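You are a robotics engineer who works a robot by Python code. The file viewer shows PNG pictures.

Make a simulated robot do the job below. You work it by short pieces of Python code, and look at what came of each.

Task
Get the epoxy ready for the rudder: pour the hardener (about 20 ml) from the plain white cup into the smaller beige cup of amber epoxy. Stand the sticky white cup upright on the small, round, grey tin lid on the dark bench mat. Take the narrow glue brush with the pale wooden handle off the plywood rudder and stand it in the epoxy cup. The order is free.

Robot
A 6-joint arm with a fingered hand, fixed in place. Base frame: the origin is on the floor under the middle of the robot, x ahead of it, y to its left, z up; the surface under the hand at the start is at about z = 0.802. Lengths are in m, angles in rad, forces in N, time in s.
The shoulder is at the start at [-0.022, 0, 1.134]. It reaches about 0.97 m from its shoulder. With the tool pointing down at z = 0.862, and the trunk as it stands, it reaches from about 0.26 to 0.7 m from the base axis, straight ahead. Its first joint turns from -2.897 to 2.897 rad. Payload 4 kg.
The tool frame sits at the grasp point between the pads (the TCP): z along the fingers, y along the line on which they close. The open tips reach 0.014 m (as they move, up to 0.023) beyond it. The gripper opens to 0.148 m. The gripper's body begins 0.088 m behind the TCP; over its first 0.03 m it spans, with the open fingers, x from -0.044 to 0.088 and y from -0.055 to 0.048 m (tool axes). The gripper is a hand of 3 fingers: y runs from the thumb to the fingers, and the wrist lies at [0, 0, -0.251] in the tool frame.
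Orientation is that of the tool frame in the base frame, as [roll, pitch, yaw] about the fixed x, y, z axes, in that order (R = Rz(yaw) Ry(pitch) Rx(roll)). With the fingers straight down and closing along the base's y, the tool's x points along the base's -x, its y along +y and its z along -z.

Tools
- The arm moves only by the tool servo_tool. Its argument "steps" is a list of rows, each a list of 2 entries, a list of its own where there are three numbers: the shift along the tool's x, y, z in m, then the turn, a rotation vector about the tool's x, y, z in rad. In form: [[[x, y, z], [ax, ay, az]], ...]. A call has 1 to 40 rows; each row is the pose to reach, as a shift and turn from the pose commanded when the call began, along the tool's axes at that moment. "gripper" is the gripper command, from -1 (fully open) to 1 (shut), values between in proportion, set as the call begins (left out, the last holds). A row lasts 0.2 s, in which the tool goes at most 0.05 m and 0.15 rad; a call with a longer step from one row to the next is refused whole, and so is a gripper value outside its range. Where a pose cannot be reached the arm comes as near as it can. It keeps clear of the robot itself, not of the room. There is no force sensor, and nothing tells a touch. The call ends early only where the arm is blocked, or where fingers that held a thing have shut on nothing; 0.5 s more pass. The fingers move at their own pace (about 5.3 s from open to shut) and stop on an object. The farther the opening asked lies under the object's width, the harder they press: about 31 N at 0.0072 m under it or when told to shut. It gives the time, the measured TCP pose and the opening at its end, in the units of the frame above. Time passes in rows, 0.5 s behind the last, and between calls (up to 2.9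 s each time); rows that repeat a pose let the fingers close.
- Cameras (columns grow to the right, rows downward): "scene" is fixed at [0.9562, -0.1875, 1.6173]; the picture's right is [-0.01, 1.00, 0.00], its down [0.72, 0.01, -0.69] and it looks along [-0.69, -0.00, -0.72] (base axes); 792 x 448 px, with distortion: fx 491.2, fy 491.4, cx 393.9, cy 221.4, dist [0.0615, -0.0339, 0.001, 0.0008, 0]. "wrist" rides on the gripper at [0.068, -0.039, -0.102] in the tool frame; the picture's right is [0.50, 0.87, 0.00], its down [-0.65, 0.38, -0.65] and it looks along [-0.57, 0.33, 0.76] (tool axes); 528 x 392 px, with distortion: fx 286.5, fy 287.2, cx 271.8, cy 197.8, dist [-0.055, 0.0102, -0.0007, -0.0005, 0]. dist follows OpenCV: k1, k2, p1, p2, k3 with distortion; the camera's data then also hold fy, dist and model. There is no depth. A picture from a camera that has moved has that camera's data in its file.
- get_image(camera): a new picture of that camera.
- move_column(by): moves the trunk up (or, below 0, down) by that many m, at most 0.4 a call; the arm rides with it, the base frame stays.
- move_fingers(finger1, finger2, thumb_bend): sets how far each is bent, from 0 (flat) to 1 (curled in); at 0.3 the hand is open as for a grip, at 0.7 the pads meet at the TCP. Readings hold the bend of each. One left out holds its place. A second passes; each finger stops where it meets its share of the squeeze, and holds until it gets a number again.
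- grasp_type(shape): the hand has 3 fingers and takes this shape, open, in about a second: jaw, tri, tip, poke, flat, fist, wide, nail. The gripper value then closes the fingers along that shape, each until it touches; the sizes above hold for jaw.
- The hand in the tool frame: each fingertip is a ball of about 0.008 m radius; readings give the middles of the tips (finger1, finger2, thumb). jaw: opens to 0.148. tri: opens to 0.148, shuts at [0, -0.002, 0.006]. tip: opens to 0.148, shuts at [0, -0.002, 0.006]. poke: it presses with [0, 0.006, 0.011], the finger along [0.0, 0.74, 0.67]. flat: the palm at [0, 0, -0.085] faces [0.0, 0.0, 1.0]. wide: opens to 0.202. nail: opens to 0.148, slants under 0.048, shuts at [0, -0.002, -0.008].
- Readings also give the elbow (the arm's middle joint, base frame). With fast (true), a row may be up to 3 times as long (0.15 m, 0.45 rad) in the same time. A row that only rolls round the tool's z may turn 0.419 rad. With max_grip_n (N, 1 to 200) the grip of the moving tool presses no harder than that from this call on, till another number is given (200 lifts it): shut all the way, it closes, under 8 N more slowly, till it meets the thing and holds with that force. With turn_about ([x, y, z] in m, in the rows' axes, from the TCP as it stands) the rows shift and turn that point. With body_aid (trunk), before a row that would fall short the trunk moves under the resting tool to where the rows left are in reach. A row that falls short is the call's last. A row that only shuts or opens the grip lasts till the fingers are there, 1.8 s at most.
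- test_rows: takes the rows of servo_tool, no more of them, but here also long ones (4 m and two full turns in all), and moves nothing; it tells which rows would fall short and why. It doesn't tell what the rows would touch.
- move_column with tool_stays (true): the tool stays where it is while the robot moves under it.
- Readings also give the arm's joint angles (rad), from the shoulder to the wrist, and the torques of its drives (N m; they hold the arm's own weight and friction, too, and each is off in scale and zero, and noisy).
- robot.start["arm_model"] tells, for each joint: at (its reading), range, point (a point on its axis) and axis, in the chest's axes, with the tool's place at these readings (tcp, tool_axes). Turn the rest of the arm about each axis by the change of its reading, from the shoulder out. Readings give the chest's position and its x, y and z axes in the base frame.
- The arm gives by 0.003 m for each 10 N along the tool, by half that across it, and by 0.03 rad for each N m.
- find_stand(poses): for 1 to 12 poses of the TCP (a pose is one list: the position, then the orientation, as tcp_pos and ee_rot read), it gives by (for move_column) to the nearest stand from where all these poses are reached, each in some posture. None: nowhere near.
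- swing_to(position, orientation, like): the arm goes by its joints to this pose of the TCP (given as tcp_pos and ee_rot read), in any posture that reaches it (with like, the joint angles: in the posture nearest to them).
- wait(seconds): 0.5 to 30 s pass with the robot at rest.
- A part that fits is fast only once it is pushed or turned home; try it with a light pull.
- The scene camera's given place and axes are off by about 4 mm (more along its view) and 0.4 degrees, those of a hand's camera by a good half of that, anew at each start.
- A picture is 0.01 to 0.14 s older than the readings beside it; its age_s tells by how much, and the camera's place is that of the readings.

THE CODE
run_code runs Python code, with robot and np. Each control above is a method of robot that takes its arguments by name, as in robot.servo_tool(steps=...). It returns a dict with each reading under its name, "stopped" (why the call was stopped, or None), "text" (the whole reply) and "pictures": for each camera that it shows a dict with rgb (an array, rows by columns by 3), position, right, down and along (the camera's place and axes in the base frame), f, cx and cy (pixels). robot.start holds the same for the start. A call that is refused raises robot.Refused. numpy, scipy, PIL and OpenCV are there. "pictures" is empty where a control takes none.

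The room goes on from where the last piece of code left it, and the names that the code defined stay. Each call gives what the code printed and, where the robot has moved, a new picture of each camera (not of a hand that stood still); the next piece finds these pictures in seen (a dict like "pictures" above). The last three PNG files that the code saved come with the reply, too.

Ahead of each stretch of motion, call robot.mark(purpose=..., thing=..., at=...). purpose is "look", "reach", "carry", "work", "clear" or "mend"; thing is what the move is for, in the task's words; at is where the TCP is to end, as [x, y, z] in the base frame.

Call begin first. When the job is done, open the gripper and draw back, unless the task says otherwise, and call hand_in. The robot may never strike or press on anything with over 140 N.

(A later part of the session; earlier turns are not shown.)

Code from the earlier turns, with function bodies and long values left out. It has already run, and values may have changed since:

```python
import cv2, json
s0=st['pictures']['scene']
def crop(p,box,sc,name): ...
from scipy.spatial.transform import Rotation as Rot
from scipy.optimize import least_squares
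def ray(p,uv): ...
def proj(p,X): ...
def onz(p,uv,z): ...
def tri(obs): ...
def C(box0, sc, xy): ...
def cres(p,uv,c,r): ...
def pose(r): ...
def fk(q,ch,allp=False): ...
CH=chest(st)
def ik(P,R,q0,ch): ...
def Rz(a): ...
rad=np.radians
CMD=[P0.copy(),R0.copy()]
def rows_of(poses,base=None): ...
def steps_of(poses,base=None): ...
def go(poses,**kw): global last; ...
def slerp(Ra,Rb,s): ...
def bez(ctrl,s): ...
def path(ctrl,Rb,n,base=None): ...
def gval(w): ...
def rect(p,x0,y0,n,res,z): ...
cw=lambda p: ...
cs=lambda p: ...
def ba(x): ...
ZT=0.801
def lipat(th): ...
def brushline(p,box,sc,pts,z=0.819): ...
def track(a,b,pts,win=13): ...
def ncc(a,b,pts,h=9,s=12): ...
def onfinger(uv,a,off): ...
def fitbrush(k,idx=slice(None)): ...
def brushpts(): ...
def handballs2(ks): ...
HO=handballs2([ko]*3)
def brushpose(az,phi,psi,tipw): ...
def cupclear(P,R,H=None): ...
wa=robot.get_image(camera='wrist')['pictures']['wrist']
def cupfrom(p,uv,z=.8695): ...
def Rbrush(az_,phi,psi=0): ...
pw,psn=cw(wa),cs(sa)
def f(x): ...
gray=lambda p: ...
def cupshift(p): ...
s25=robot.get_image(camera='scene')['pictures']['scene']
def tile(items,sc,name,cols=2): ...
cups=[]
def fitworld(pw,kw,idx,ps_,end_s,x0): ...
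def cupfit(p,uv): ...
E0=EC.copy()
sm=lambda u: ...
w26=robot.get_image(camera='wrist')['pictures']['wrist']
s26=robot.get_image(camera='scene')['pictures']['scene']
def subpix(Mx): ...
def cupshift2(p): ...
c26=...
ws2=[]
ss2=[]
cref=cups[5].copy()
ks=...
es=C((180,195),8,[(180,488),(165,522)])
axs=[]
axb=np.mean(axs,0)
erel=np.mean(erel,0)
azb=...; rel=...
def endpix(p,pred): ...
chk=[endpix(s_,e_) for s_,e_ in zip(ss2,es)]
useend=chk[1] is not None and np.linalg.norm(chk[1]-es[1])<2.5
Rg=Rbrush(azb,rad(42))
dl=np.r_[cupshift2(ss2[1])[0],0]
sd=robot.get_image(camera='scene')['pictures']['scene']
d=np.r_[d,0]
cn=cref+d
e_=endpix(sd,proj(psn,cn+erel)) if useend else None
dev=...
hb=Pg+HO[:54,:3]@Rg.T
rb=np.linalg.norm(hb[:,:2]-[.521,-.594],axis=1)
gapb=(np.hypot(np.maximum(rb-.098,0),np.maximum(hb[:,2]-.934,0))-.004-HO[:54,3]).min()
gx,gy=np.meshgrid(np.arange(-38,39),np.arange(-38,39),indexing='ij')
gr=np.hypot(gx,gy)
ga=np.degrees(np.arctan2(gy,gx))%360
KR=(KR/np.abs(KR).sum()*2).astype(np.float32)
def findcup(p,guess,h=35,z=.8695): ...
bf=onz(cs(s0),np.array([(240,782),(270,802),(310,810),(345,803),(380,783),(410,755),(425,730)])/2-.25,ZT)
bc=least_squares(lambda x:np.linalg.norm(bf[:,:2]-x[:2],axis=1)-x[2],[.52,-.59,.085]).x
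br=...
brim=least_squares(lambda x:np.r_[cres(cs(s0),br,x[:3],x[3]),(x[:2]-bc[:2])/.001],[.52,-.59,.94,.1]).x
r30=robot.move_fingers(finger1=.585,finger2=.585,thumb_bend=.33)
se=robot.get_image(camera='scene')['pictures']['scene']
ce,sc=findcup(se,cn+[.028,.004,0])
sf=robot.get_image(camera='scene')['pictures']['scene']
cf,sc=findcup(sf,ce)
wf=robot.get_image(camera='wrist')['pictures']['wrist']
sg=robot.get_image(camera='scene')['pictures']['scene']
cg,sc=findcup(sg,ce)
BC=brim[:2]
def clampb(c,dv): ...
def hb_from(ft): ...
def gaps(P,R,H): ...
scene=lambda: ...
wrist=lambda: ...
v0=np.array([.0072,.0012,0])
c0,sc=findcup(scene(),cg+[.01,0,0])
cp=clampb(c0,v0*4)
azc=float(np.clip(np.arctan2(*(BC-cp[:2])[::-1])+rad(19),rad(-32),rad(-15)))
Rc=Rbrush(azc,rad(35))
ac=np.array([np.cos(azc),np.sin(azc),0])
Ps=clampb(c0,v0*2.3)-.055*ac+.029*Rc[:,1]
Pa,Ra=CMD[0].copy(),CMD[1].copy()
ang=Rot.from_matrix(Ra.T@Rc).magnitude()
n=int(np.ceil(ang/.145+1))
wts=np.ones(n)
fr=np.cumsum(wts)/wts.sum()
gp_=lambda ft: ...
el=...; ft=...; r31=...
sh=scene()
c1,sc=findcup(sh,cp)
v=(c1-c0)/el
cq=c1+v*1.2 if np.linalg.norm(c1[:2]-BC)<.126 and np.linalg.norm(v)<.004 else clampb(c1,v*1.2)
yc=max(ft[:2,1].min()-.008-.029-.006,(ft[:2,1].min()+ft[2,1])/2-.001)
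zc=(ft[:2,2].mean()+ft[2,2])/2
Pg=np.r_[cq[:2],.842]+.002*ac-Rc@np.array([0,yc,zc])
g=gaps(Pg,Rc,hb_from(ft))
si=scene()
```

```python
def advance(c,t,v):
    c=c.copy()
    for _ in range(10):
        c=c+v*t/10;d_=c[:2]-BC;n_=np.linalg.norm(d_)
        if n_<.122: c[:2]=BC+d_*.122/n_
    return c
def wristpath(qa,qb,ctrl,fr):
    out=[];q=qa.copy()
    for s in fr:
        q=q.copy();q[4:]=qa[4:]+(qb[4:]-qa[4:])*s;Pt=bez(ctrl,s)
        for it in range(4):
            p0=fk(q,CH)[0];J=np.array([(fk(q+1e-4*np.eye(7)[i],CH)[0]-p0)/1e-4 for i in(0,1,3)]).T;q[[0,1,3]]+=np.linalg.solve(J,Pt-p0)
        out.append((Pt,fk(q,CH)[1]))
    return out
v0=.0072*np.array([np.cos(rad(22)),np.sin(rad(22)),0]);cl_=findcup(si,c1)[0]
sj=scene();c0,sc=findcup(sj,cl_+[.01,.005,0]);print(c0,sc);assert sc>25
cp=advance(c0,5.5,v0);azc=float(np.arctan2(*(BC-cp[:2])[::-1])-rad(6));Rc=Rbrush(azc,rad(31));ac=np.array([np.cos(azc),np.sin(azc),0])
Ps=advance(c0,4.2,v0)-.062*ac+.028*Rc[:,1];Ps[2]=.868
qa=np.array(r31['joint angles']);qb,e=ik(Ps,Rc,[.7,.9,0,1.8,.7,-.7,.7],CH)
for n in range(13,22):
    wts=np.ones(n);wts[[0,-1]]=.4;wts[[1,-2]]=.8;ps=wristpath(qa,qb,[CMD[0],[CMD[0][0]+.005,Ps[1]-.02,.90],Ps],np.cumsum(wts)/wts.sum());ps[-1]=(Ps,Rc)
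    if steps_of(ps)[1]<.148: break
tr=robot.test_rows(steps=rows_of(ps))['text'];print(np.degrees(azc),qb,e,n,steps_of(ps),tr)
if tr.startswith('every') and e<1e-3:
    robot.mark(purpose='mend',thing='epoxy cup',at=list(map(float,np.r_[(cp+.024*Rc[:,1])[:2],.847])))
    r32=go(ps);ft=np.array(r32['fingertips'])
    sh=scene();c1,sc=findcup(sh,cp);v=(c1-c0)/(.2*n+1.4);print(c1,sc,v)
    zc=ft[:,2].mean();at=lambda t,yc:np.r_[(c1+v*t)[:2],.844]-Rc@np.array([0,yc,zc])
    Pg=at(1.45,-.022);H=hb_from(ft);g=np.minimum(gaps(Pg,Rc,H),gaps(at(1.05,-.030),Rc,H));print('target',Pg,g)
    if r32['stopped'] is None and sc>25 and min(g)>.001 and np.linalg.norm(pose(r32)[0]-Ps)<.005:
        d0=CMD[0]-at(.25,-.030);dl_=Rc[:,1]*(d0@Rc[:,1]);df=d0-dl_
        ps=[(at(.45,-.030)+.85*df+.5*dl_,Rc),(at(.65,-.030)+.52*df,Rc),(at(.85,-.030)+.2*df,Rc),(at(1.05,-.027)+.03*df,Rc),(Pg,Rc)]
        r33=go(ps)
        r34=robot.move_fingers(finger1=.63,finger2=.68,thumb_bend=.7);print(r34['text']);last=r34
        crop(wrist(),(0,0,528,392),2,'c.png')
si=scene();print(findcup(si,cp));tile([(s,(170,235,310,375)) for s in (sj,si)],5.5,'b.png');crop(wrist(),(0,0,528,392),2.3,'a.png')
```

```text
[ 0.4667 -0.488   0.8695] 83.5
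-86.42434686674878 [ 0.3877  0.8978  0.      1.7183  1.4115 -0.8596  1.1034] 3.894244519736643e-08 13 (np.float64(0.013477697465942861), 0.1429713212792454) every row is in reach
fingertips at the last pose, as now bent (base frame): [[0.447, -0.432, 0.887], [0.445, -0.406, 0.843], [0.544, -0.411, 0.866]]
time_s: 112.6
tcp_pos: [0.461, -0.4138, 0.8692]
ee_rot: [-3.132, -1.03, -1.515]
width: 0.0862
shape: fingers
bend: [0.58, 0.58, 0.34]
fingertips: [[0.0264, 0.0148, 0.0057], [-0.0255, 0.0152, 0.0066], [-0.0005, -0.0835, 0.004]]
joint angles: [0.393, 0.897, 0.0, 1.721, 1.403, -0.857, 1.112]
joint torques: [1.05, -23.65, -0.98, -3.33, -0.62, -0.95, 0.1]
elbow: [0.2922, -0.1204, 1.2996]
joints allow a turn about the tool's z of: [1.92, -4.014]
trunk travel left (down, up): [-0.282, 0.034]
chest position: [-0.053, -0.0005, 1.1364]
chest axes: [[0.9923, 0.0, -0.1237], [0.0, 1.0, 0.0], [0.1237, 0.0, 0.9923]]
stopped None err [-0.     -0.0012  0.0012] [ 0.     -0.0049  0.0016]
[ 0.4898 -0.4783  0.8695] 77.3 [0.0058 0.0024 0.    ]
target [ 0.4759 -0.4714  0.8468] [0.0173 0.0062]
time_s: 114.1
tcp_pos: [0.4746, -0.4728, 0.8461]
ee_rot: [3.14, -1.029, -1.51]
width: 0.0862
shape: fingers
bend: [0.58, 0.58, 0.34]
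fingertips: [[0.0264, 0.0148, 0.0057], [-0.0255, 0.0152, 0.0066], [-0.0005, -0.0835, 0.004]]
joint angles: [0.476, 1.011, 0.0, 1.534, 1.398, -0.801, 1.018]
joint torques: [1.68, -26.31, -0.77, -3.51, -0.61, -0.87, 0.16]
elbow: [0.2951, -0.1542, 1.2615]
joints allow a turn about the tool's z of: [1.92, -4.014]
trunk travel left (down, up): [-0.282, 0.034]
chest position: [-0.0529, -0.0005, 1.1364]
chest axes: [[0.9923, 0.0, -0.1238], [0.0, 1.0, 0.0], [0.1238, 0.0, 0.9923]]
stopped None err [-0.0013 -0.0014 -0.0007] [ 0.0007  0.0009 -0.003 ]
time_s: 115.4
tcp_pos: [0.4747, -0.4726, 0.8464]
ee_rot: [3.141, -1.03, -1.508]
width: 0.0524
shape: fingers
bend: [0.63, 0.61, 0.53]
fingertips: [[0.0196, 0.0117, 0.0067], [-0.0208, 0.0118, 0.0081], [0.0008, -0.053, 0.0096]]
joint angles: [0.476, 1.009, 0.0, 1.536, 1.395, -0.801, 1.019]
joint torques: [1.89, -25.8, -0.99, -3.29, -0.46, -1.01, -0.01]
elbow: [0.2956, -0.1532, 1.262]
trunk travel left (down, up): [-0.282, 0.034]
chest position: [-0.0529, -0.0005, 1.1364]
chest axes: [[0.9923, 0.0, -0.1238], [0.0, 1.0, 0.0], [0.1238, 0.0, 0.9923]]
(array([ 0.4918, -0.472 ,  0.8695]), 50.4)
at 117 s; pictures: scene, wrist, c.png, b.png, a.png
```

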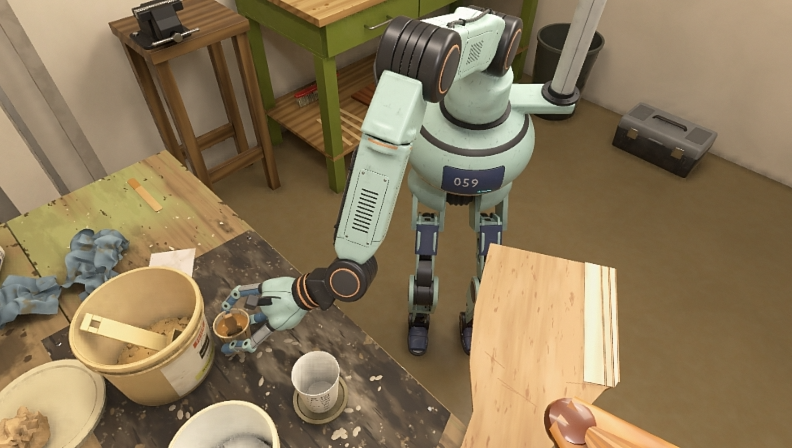

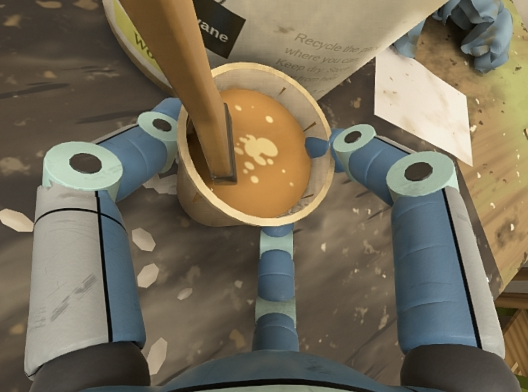

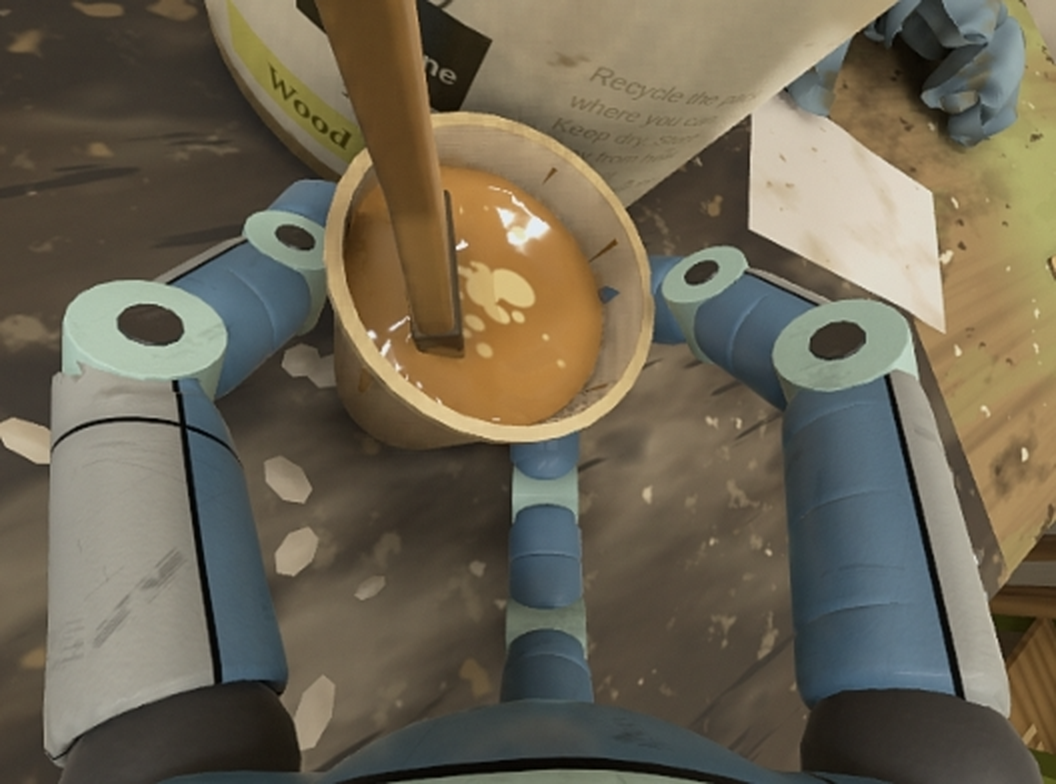

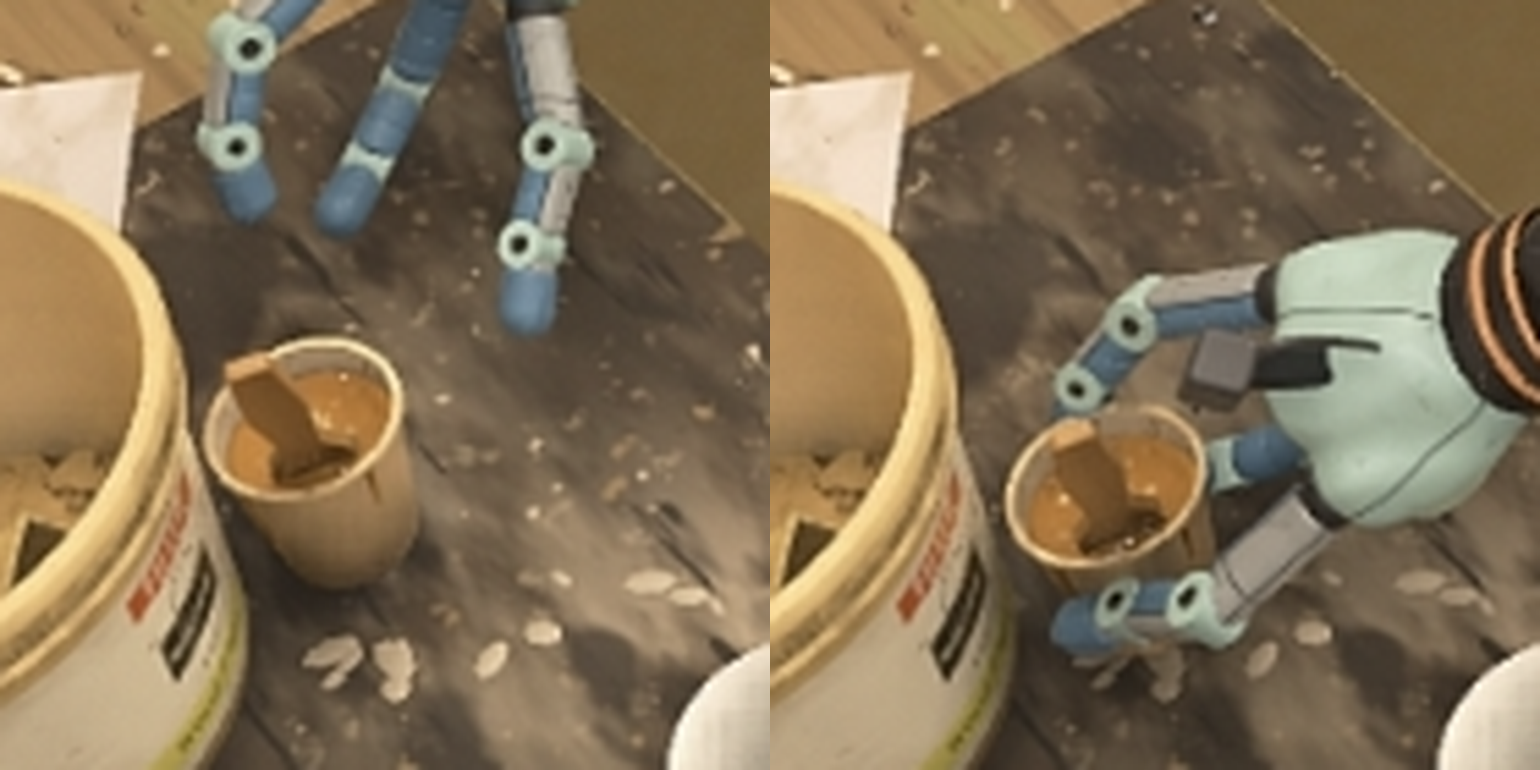

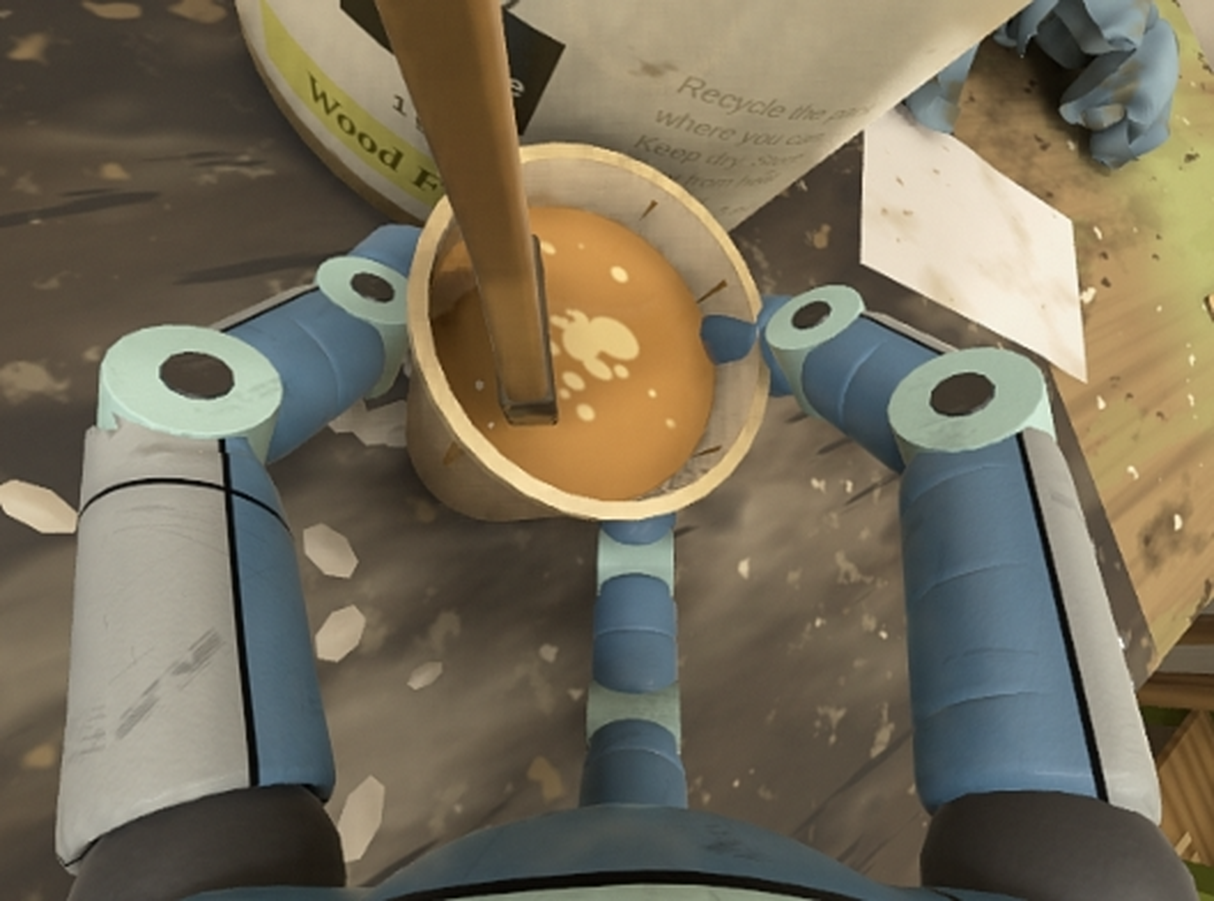

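```python
w35=wrist();s35=scene();P35,R35=pose(r34)
rim35=C((0,0),2.3,[(407,320),(418,237),(530,146),(580,143),(650,166),(715,220),(755,290),(771,370),(752,450),(700,502),(620,521),(540,500),(470,450),(425,390)])
crop(w35,(150,40,360,240),5,'a.png');crop(s35,(200,290,270,360),13,'b.png')
print(cupfit(cw(w35),rim35),findcup(s35,[.492,-.472,0]))
X=onz(cs(sj),C((170,235),5.5,(371,481)),.866);print('drip az',np.degrees(np.arctan2(*(X-c0)[1::-1])),np.linalg.norm((X-c0)[:2]))
X=onz(cs(s0),C((220,205),10,(356,312)),.866);print('drip az start',np.degrees(np.arctan2(*(X-[.2639,-.4947,0])[1::-1])))
print('tack',tri([(cs(s26),np.array([249.,237.5])),(cw(wa),C((120,0),3,(244,979)))]))
print('mat edge',onz(cs(s35),np.array([(249,231),(195,259),(280,256),(330,302)],float),ZT))
print('bucket moved?',ncc(s0,s35,np.array([(150,267),(72,335),(90,323),(155,403)],float)))
```

```text
cup [ 0.49   -0.4697  0.8704] 1.579224478320069
[ 0.49   -0.4697  0.8704] (array([ 0.4919, -0.4719,  0.8695]), 57.3)
drip az 50.113161886852744 0.03373945965275118
drip az start 47.81327173016901
tack (array([ 0.2259, -0.511 ,  0.7941]), [array([0., 0.]), array([ 0.1, -0. ])])
mat edge [[ 0.2126 -0.5123  0.801 ]
 [ 0.2933 -0.609   0.801 ]
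 [ 0.2849 -0.4314  0.801 ]
 [ 0.4022 -0.3134  0.801 ]]
bucket moved? [[0.0477 0.0235 0.9993]
 [0.0035 0.0218 0.9992]
 [0.0325 0.0011 0.9982]
 [0.2343 0.0202 0.9996]]
at 117 s; pictures: a.png, b.png
```

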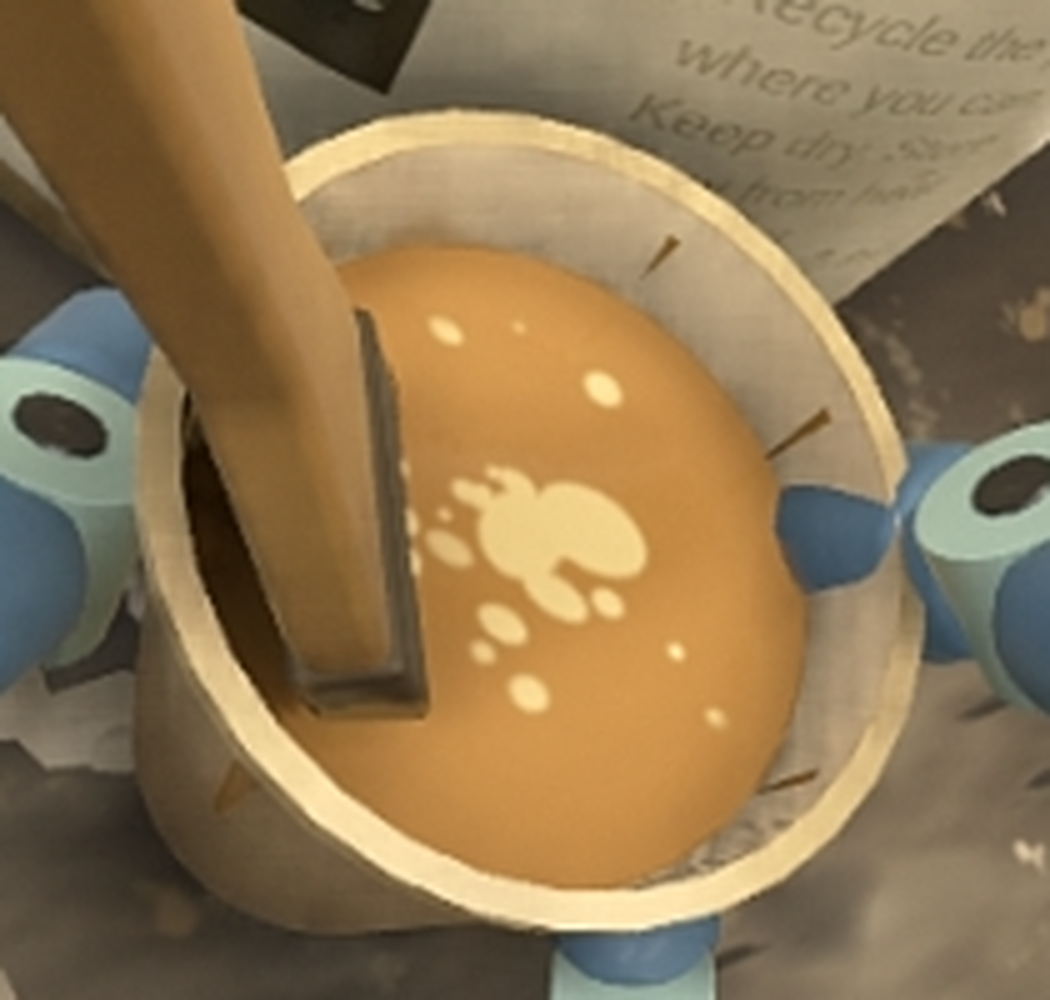

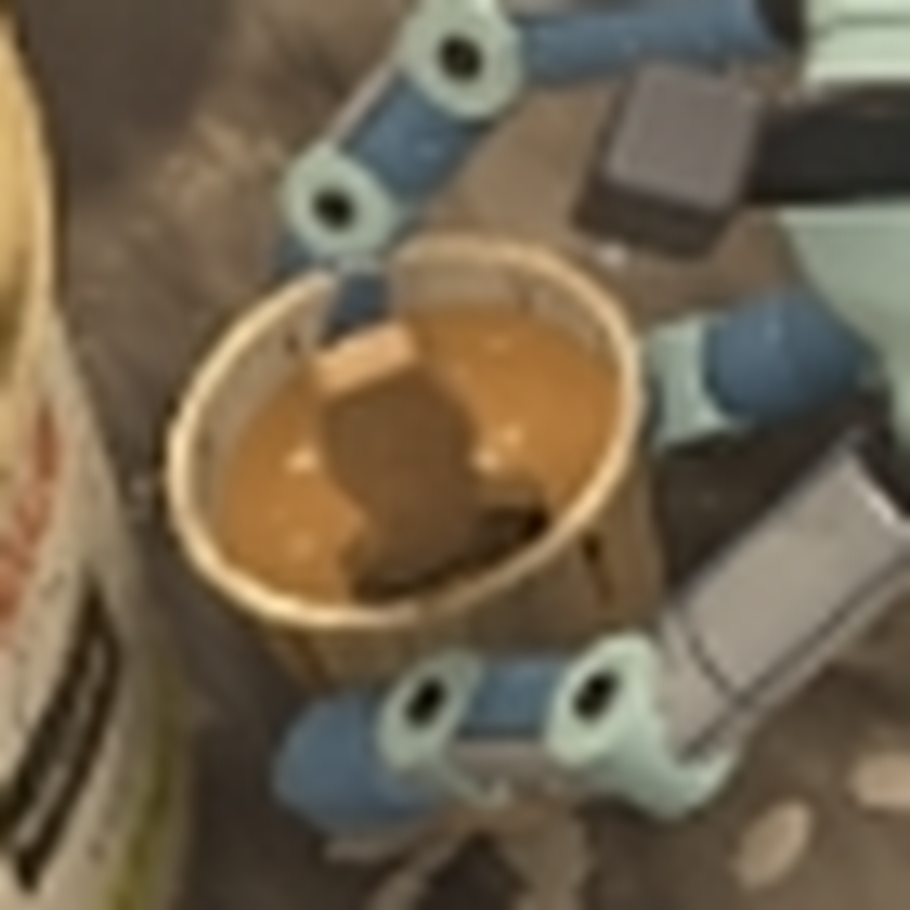

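```python
def cres3(p,uv,c,nrm,r):
    d=ray(p,np.array(uv));o=p['position'];X=o+d*(((c-o)@nrm)/(d@nrm))[:,None];return (np.linalg.norm(X-c,axis=1)-r)*p['f']/np.linalg.norm(c-o)
def cup5(obs,x0):
    def f(x):
        nrm=np.array([x[3],x[4],1]);nrm/=np.linalg.norm(nrm);o=[]
        for p,rim,base,w_ in obs:
            if rim is not None:o.append(w_*cres3(p,rim,x[:3],nrm,.0308))
            if base is not None:o.append(w_*cres3(p,base,x[:3]-.068*nrm,nrm,.0218))
        return np.concatenate(o)
    r=least_squares(f,[*x0,0,0],x_scale=[.01]*3+[.1]*2);print(r.x[:3],np.degrees(r.x[3:]),np.abs(r.fun).max());return r.x
rw=C((150,40),5,[(136,450),(152,345),(285,162),(370,120),(470,108),(600,135),(720,195),(830,300),(900,440),(922,620),(895,740),(820,855),(720,915),(610,932),(470,912),(330,845),(220,725),(155,580)])
bw=C((150,40),5,[(150,805),(190,875),(250,918),(320,933),(380,930)])
rs=C((200,290),13,[(168,470),(195,375),(255,305),(400,246),(480,236),(570,265),(630,330),(644,400),(610,490),(540,560),(440,612),(340,626),(240,595),(185,535)])
x1=cup5([(cw(w35),rw,bw,1)],[.49,-.47,.87]);x2=cup5([(cw(w35),rw,None,1)],[.49,-.47,.87]);x3=cup5([(cw(w35),rw,bw,1),(cs(s35),rs,None,1)],[.49,-.47,.87])
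print('reference, standing free');cup5([(cw(w26),C((115,215),6,[(127,338),(175,270),(250,205),(340,168),(420,159),(475,165),(697,293),(755,385),(784,500),(770,620),(715,730),(620,815),(490,859),(370,850),(270,810),(195,745)]),C((120,30),3.2,[(100,1070),(130,1077),(160,1072)]),1)],c26)
X=onz(cs(s35),C((200,290),13,(588,538)),.866);print('drip az',np.degrees(np.arctan2(*(X-[.4919,-.4719,0])[1::-1])))
print(onz(cs(s35),C((200,290),13,(366,360)),.977)-[.4919,-.4719,0])
```

```text
[ 0.4899 -0.4696  0.8704] [-0.4321  0.6233] 2.1716604521123744
[ 0.4895 -0.4699  0.8692] [-1.4687  3.2291] 0.9183917404937693
[ 0.4899 -0.4697  0.8703] [-0.3313  0.5834] 2.0085683009105937
reference, standing free
[ 0.3401 -0.5195  0.8704] [0.0972 0.2101] 1.0045786783636816
drip az 62.33103874119612
[0.0576 0.0345 0.977 ]
at 117 s; pictures: none, as the robot has not moved
```

```python
cnow=np.array([.4915,-.4715,CMD[0][2]]);home=np.array([.2600,-.4985,CMD[0][2]]);CT=CMD[1].T@(cnow-CMD[0]);Ra=CMD[1].copy();n=24;ps=[]
for t in np.arange(1,n+1)/n:
    s=sm((t-.06)/.78);c=bez([cnow,cnow+[-.05,.035,0],home+[.08,.025,0],home],s);c[2]+=.012*sm(t/.2)*(1-sm((t-.72)/.28))-.0005*sm((t-.8)/.2)
    R=Rz(rad(-12)*s)@Ra;ps.append((c-R@CT,R))
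H=hb_from([[.017,.01,.007],[-.018,.011,.008],[0,-.046,.01]]);g=np.array([gaps(P,R,H) for P,R in ps]);print(steps_of(ps),g.min(0))
tr=robot.test_rows(steps=rows_of(ps))['text'];print(tr);assert tr.startswith('every') and g.min()>.003
robot.mark(purpose='mend',thing='epoxy cup back to its place',at=list(map(float,ps[-1][0])))
r36=go(ps);s36=scene();w36=wrist();print(findcup(s36,home));crop(w36,(150,40,360,240),5,'a.png');crop(s36,(210,180,300,270),10,'b.png')
```

```text
(np.float64(0.02159721551463117), 0.017531224391014205) [0.017  0.0114]
every row is in reach
fingertips at the last pose, as now bent (base frame): [[0.23, -0.509, 0.859], [0.231, -0.491, 0.825], [0.288, -0.51, 0.841]]
time_s: 122.1
tcp_pos: [0.2446, -0.4956, 0.8453]
ee_rot: [3.138, -1.027, -1.715]
width: 0.0459
shape: fingers
bend: [0.62, 0.61, 0.55]
fingertips: [[0.0181, 0.0116, 0.0068], [-0.0184, 0.0129, 0.0097], [-0.0003, -0.0456, 0.0107]]
joint angles: [0.73, 0.878, 0.0, 2.047, 1.042, -0.892, 1.494]
joint torques: [1.56, -22.74, -0.89, -2.18, -0.17, -1.39, 0.07]
elbow: [0.2337, -0.2061, 1.3127]
joints allow a turn about the tool's z of: [1.396, -4.363]
trunk travel left (down, up): [-0.282, 0.034]
chest position: [-0.0529, -0.0006, 1.1364]
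chest axes: [[0.9923, 0.0, -0.1238], [0.0, 1.0, 0.0001], [0.1238, -0.0001, 0.9923]]
stopped None err [-0.0002 -0.0004 -0.001 ] [ 0.003   0.0014 -0.0002]
(array([ 0.2608, -0.4972,  0.8695]), 43.2)
at 122 s; pictures: scene, wrist, a.png, b.png
```

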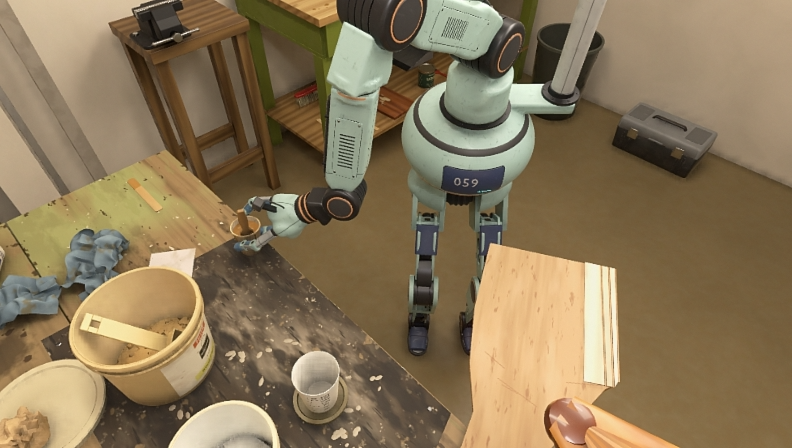

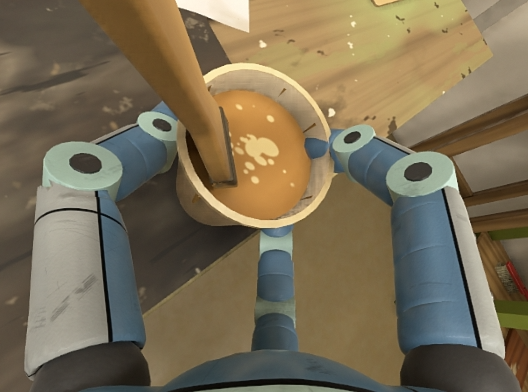

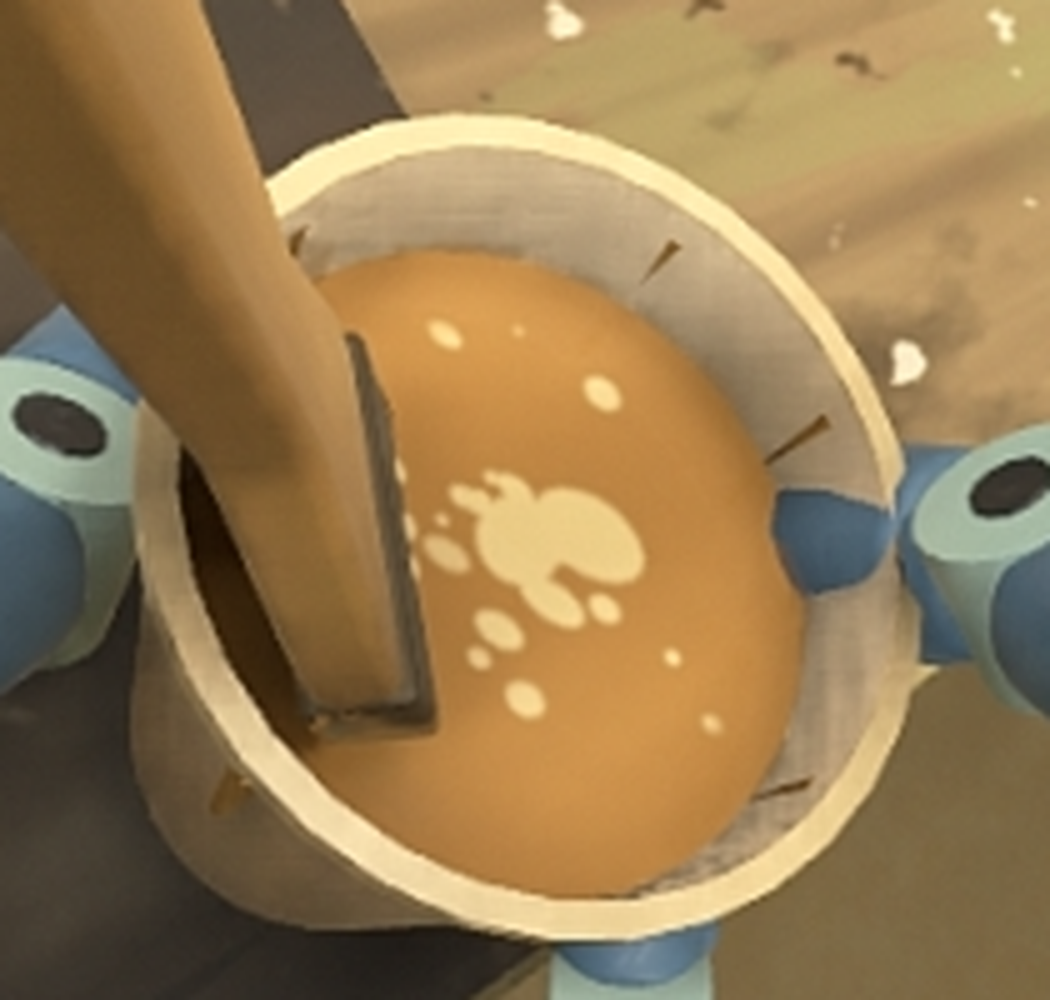

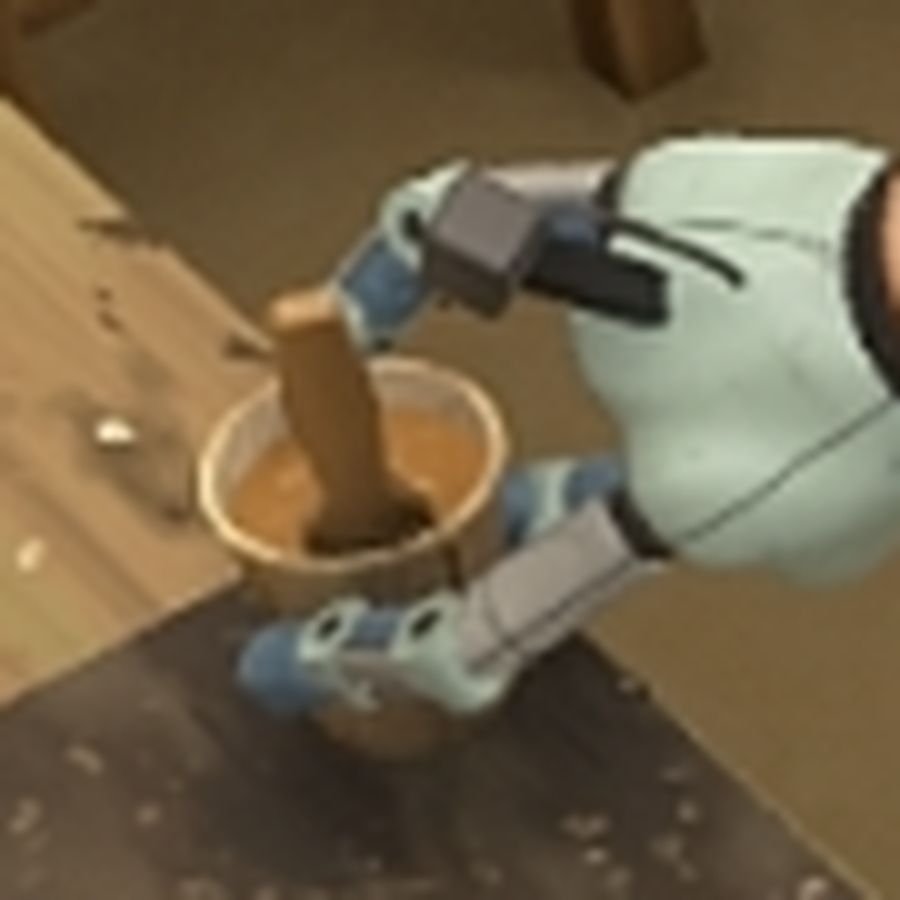

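```python
robot.mark(purpose='clear',thing='epoxy cup with the brush',at=list(map(float,CMD[0])))
r=robot.servo_tool(steps=rows_of([tuple(CMD)]),max_grip_n=2);print(r['time_s'],r['fingertips'],r['shape'])
wA=wrist();cA=findcup(s36,home)[0]
r37=robot.move_fingers(finger1=.55,finger2=.55,thumb_bend=.42);print(r37['time_s'],r37['fingertips']);last=r37
ws3=[wA];cs3=[]
for i in range(7):
    ws3.append(wrist());c_,sc=findcup(scene(),home);cs3.append(c_);print(c_-cA,sc)
    if np.linalg.norm(c_-cs3[0])>.005:
        robot.mark(purpose='mend',thing='epoxy cup',at=list(map(float,CMD[0])))
        r38=robot.move_fingers(finger1=.63,finger2=.68,thumb_bend=.7);print('steadied',r38['time_s'],r38['fingertips']);break
ws3.append(wrist());sel=[ws3[i] for i in np.int32(np.round(np.linspace(0,len(ws3)-1,6)))]
tile([(w,(110,0,390,250)) for w in sel],1.9,'a.png',3)
```

```text
122.8 [[0.0181, 0.0116, 0.0068], [-0.0192, 0.0139, 0.0089], [0.0008, -0.0477, 0.0111]] fingers
124.1 [[0.0214, 0.014, 0.0071], [-0.0219, 0.0145, 0.0091], [0.0002, -0.0574, 0.0104]]
[ 0.0005 -0.0013  0.    ] 49.7
[ 0.0005 -0.0013  0.    ] 49.8
[ 0.0005 -0.0013  0.    ] 49.6
[ 0.0005 -0.0013  0.    ] 49.6
[ 0.0005 -0.0013  0.    ] 49.7
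[ 0.0005 -0.0013  0.    ] 49.6
[ 0.0005 -0.0013  0.    ] 49.9
at 124 s; pictures: scene, wrist, a.png
```

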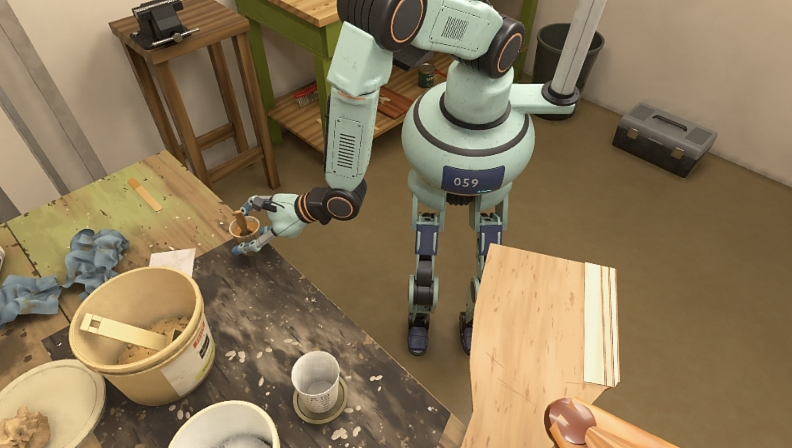

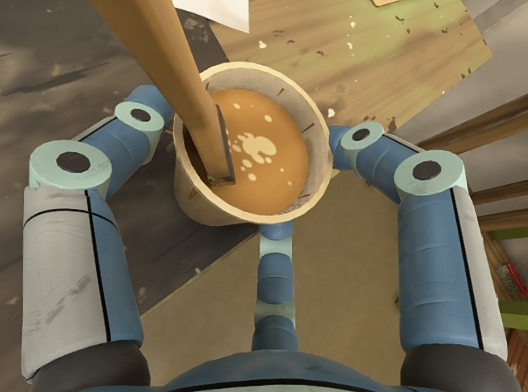

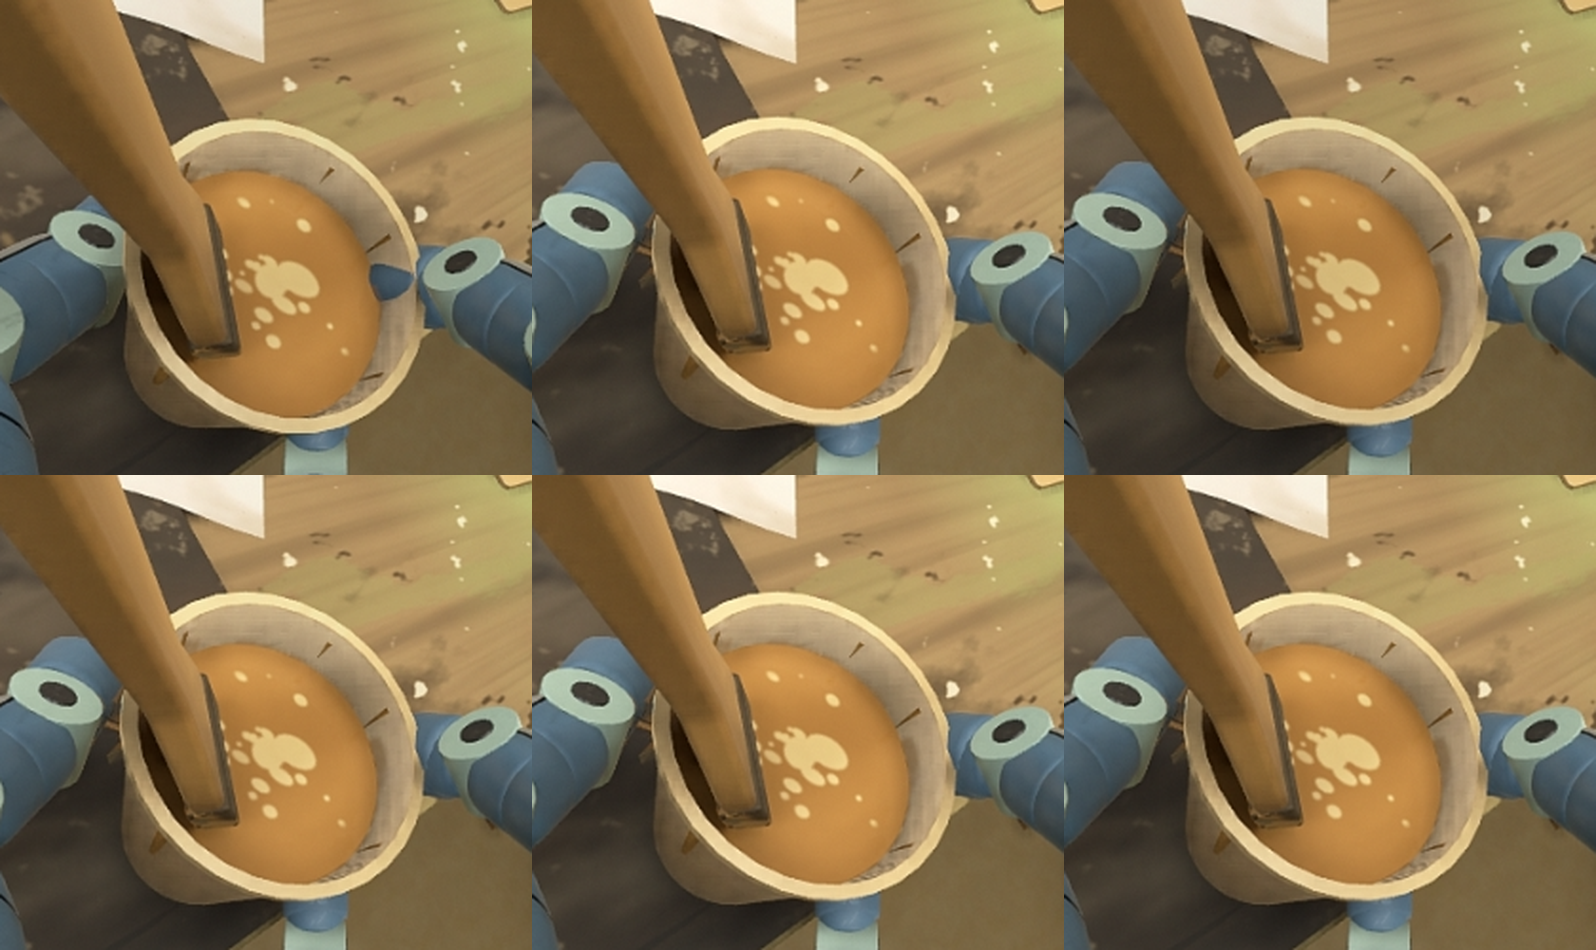

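```python
Pq=CMD[0]+.004*CMD[1][:,1]+[0,0,.001]
robot.mark(purpose='clear',thing='epoxy cup with the brush',at=list(map(float,Pq)))
cB=cs3[-1];ws4=[]
r38=robot.move_fingers(finger1=.55,finger2=.55,thumb_bend=.34);print(r38['time_s'],r38['fingertips'])
ws4.append(wrist());c_,sc=findcup(scene(),home);print(c_-cB,sc)
if np.linalg.norm(c_-cB)<.003 and r38['fingertips'][2][1]<-.061:
    r39=go(path([Pq],CMD[1].copy(),3),max_grip_n=8)
    ws4.append(wrist());c_,sc=findcup(scene(),home);print(c_-cB,sc)
if np.linalg.norm(c_-cB)>.003:
    robot.mark(purpose='mend',thing='epoxy cup',at=list(map(float,CMD[0])))
    r40=robot.move_fingers(finger1=.65,finger2=.68,thumb_bend=.7);print('steadied',r40['time_s'],r40['fingertips']);ws4.append(wrist())
tile([(w,(60,0,420,270)) for w in ws4[-2:]],2.2,'a.png',2)
```

```text
125.4 [[0.0245, 0.0134, 0.0067], [-0.0251, 0.0145, 0.0087], [-0.0004, -0.0676, 0.0099]]
[-0.  0.  0.] 54.1
time_s: 126.5
tcp_pos: [0.2409, -0.4952, 0.847]
ee_rot: [3.141, -1.029, -1.718]
width: 0.088
shape: fingers
bend: [0.55, 0.55, 0.35]
fingertips: [[0.0311, 0.0178, 0.006], [-0.0319, 0.0183, 0.0057], [0.0006, -0.0798, 0.0048]]
joint angles: [0.737, 0.876, 0.0, 2.058, 1.028, -0.895, 1.506]
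joint torques: [1.5, -21.35, -0.69, -2.26, -0.03, -1.11, 0.0]
elbow: [0.2326, -0.2099, 1.3155]
joints allow a turn about the tool's z of: [1.396, -4.363]
trunk travel left (down, up): [-0.282, 0.034]
chest position: [-0.0529, -0.0005, 1.1364]
chest axes: [[0.9923, 0.0, -0.1238], [0.0, 1.0, 0.0], [0.1238, 0.0, 0.9923]]
stopped None err [ 0.0001 -0.0006 -0.0003] [ 0.0008  0.0002 -0.0007]
[-0.0001  0.      0.    ] 56.6
at 126 s; pictures: scene, wrist, a.png
```

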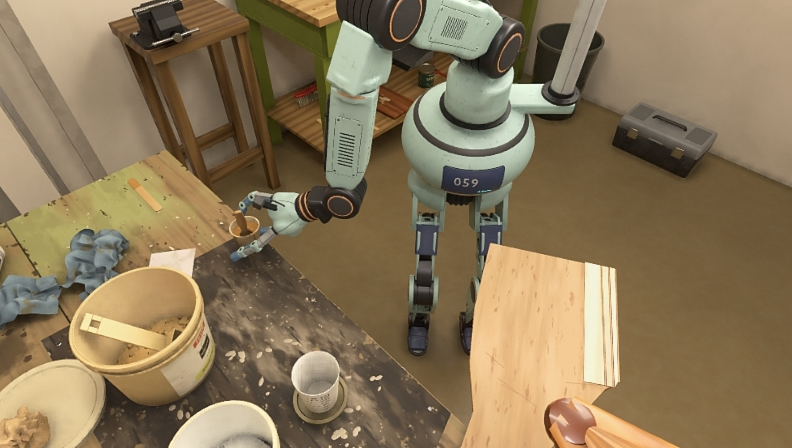

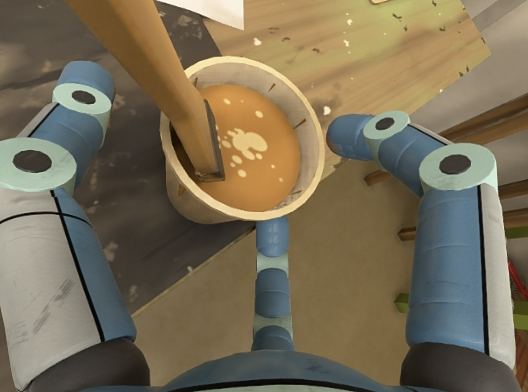

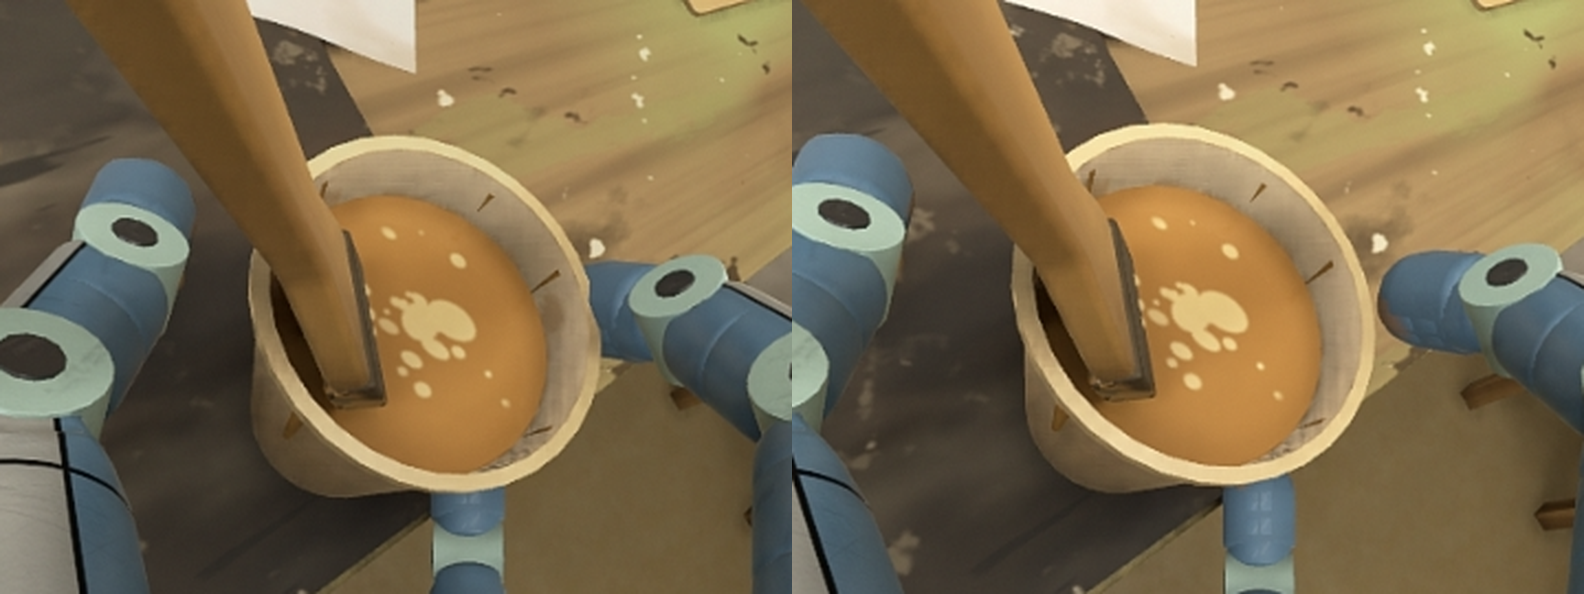

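```python
Rq=CMD[1].copy();P1_=CMD[0]-.07*Rq[:,2]+[0,0,.005];P2_=P1_-.06*Rq[:,2]+[0,0,.06]
tr=robot.test_rows(steps=rows_of([(P1_,Rq),(P2_,Rq)]))['text'];print(tr);assert tr.startswith('every')
robot.mark(purpose='clear',thing='epoxy cup with the brush',at=list(map(float,P2_)))
r41=go(path([P1_],Rq,6))
c_,sc=findcup(scene(),home);print(c_-cB,sc)
if np.linalg.norm(c_-cB)<.003:
    r42=go(path([P1_-.03*Rq[:,2],P2_],Rq,8),gripper=-1.0)
sz=scene();print(findcup(sz,home),findcup(s0,home));crop(sz,(200,180,380,440),4.5,'a.png')
```

```text
every row is in reach
fingertips at the last pose, as now bent (base frame): [[0.236, -0.403, 1.003], [0.241, -0.371, 0.949], [0.335, -0.401, 0.977]]
time_s: 128.0
tcp_pos: [0.2494, -0.4352, 0.8883]
ee_rot: [3.141, -1.029, -1.718]
width: 0.0883
shape: fingers
bend: [0.55, 0.55, 0.35]
fingertips: [[0.0311, 0.0178, 0.006], [-0.0306, 0.0167, 0.0068], [-0.0004, -0.0806, 0.0044]]
joint angles: [0.616, 0.73, 0.0, 2.208, 1.15, -0.92, 1.496]
joint torques: [1.26, -20.62, -1.01, -1.11, -0.07, -1.21, 0.0]
elbow: [0.2327, -0.1637, 1.3579]
joints allow a turn about the tool's z of: [1.396, -4.363]
trunk travel left (down, up): [-0.282, 0.034]
chest position: [-0.0529, -0.0004, 1.1364]
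chest axes: [[0.9923, 0.0, -0.1238], [0.0, 1.0, -0.0001], [0.1238, 0.0001, 0.9923]]
stopped None err [-0.0002  0.0001 -0.0001] [ 0.0008  0.0002 -0.0007]
[0.0001 0.0002 0.    ] 59.4
time_s: 130.1
tcp_pos: [0.2565, -0.3841, 0.9786]
ee_rot: [3.141, -1.026, -1.718]
width: 0.1476
shape: nail
bend: [0.3, 0.3, 0.3]
fingertips: [[0.0709, 0.0409, 0.0056], [-0.0712, 0.0407, 0.0067], [0.0007, -0.0816, 0.006]]
joint angles: [0.503, 0.443, 0.0, 2.33, 1.389, -0.901, 1.286]
joint torques: [0.57, -16.4, -1.09, -2.46, -0.22, -1.15, 0.01]
elbow: [0.1856, -0.0926, 1.4323]
joints allow a turn about the tool's z of: [1.745, -4.189]
trunk travel left (down, up): [-0.282, 0.034]
chest position: [-0.0529, -0.0006, 1.1364]
chest axes: [[0.9923, 0.0, -0.1238], [0.0, 1.0, 0.0001], [0.1238, -0.0001, 0.9923]]
stopped None err [-0.0006  0.0003 -0.0007] [ 0.0037 -0.0002 -0.0007]
(array([ 0.2615, -0.4983,  0.8695]), 59.9) (array([ 0.2639, -0.4947,  0.8695]), 73.9)
at 130 s; pictures: scene, wrist, a.png
```

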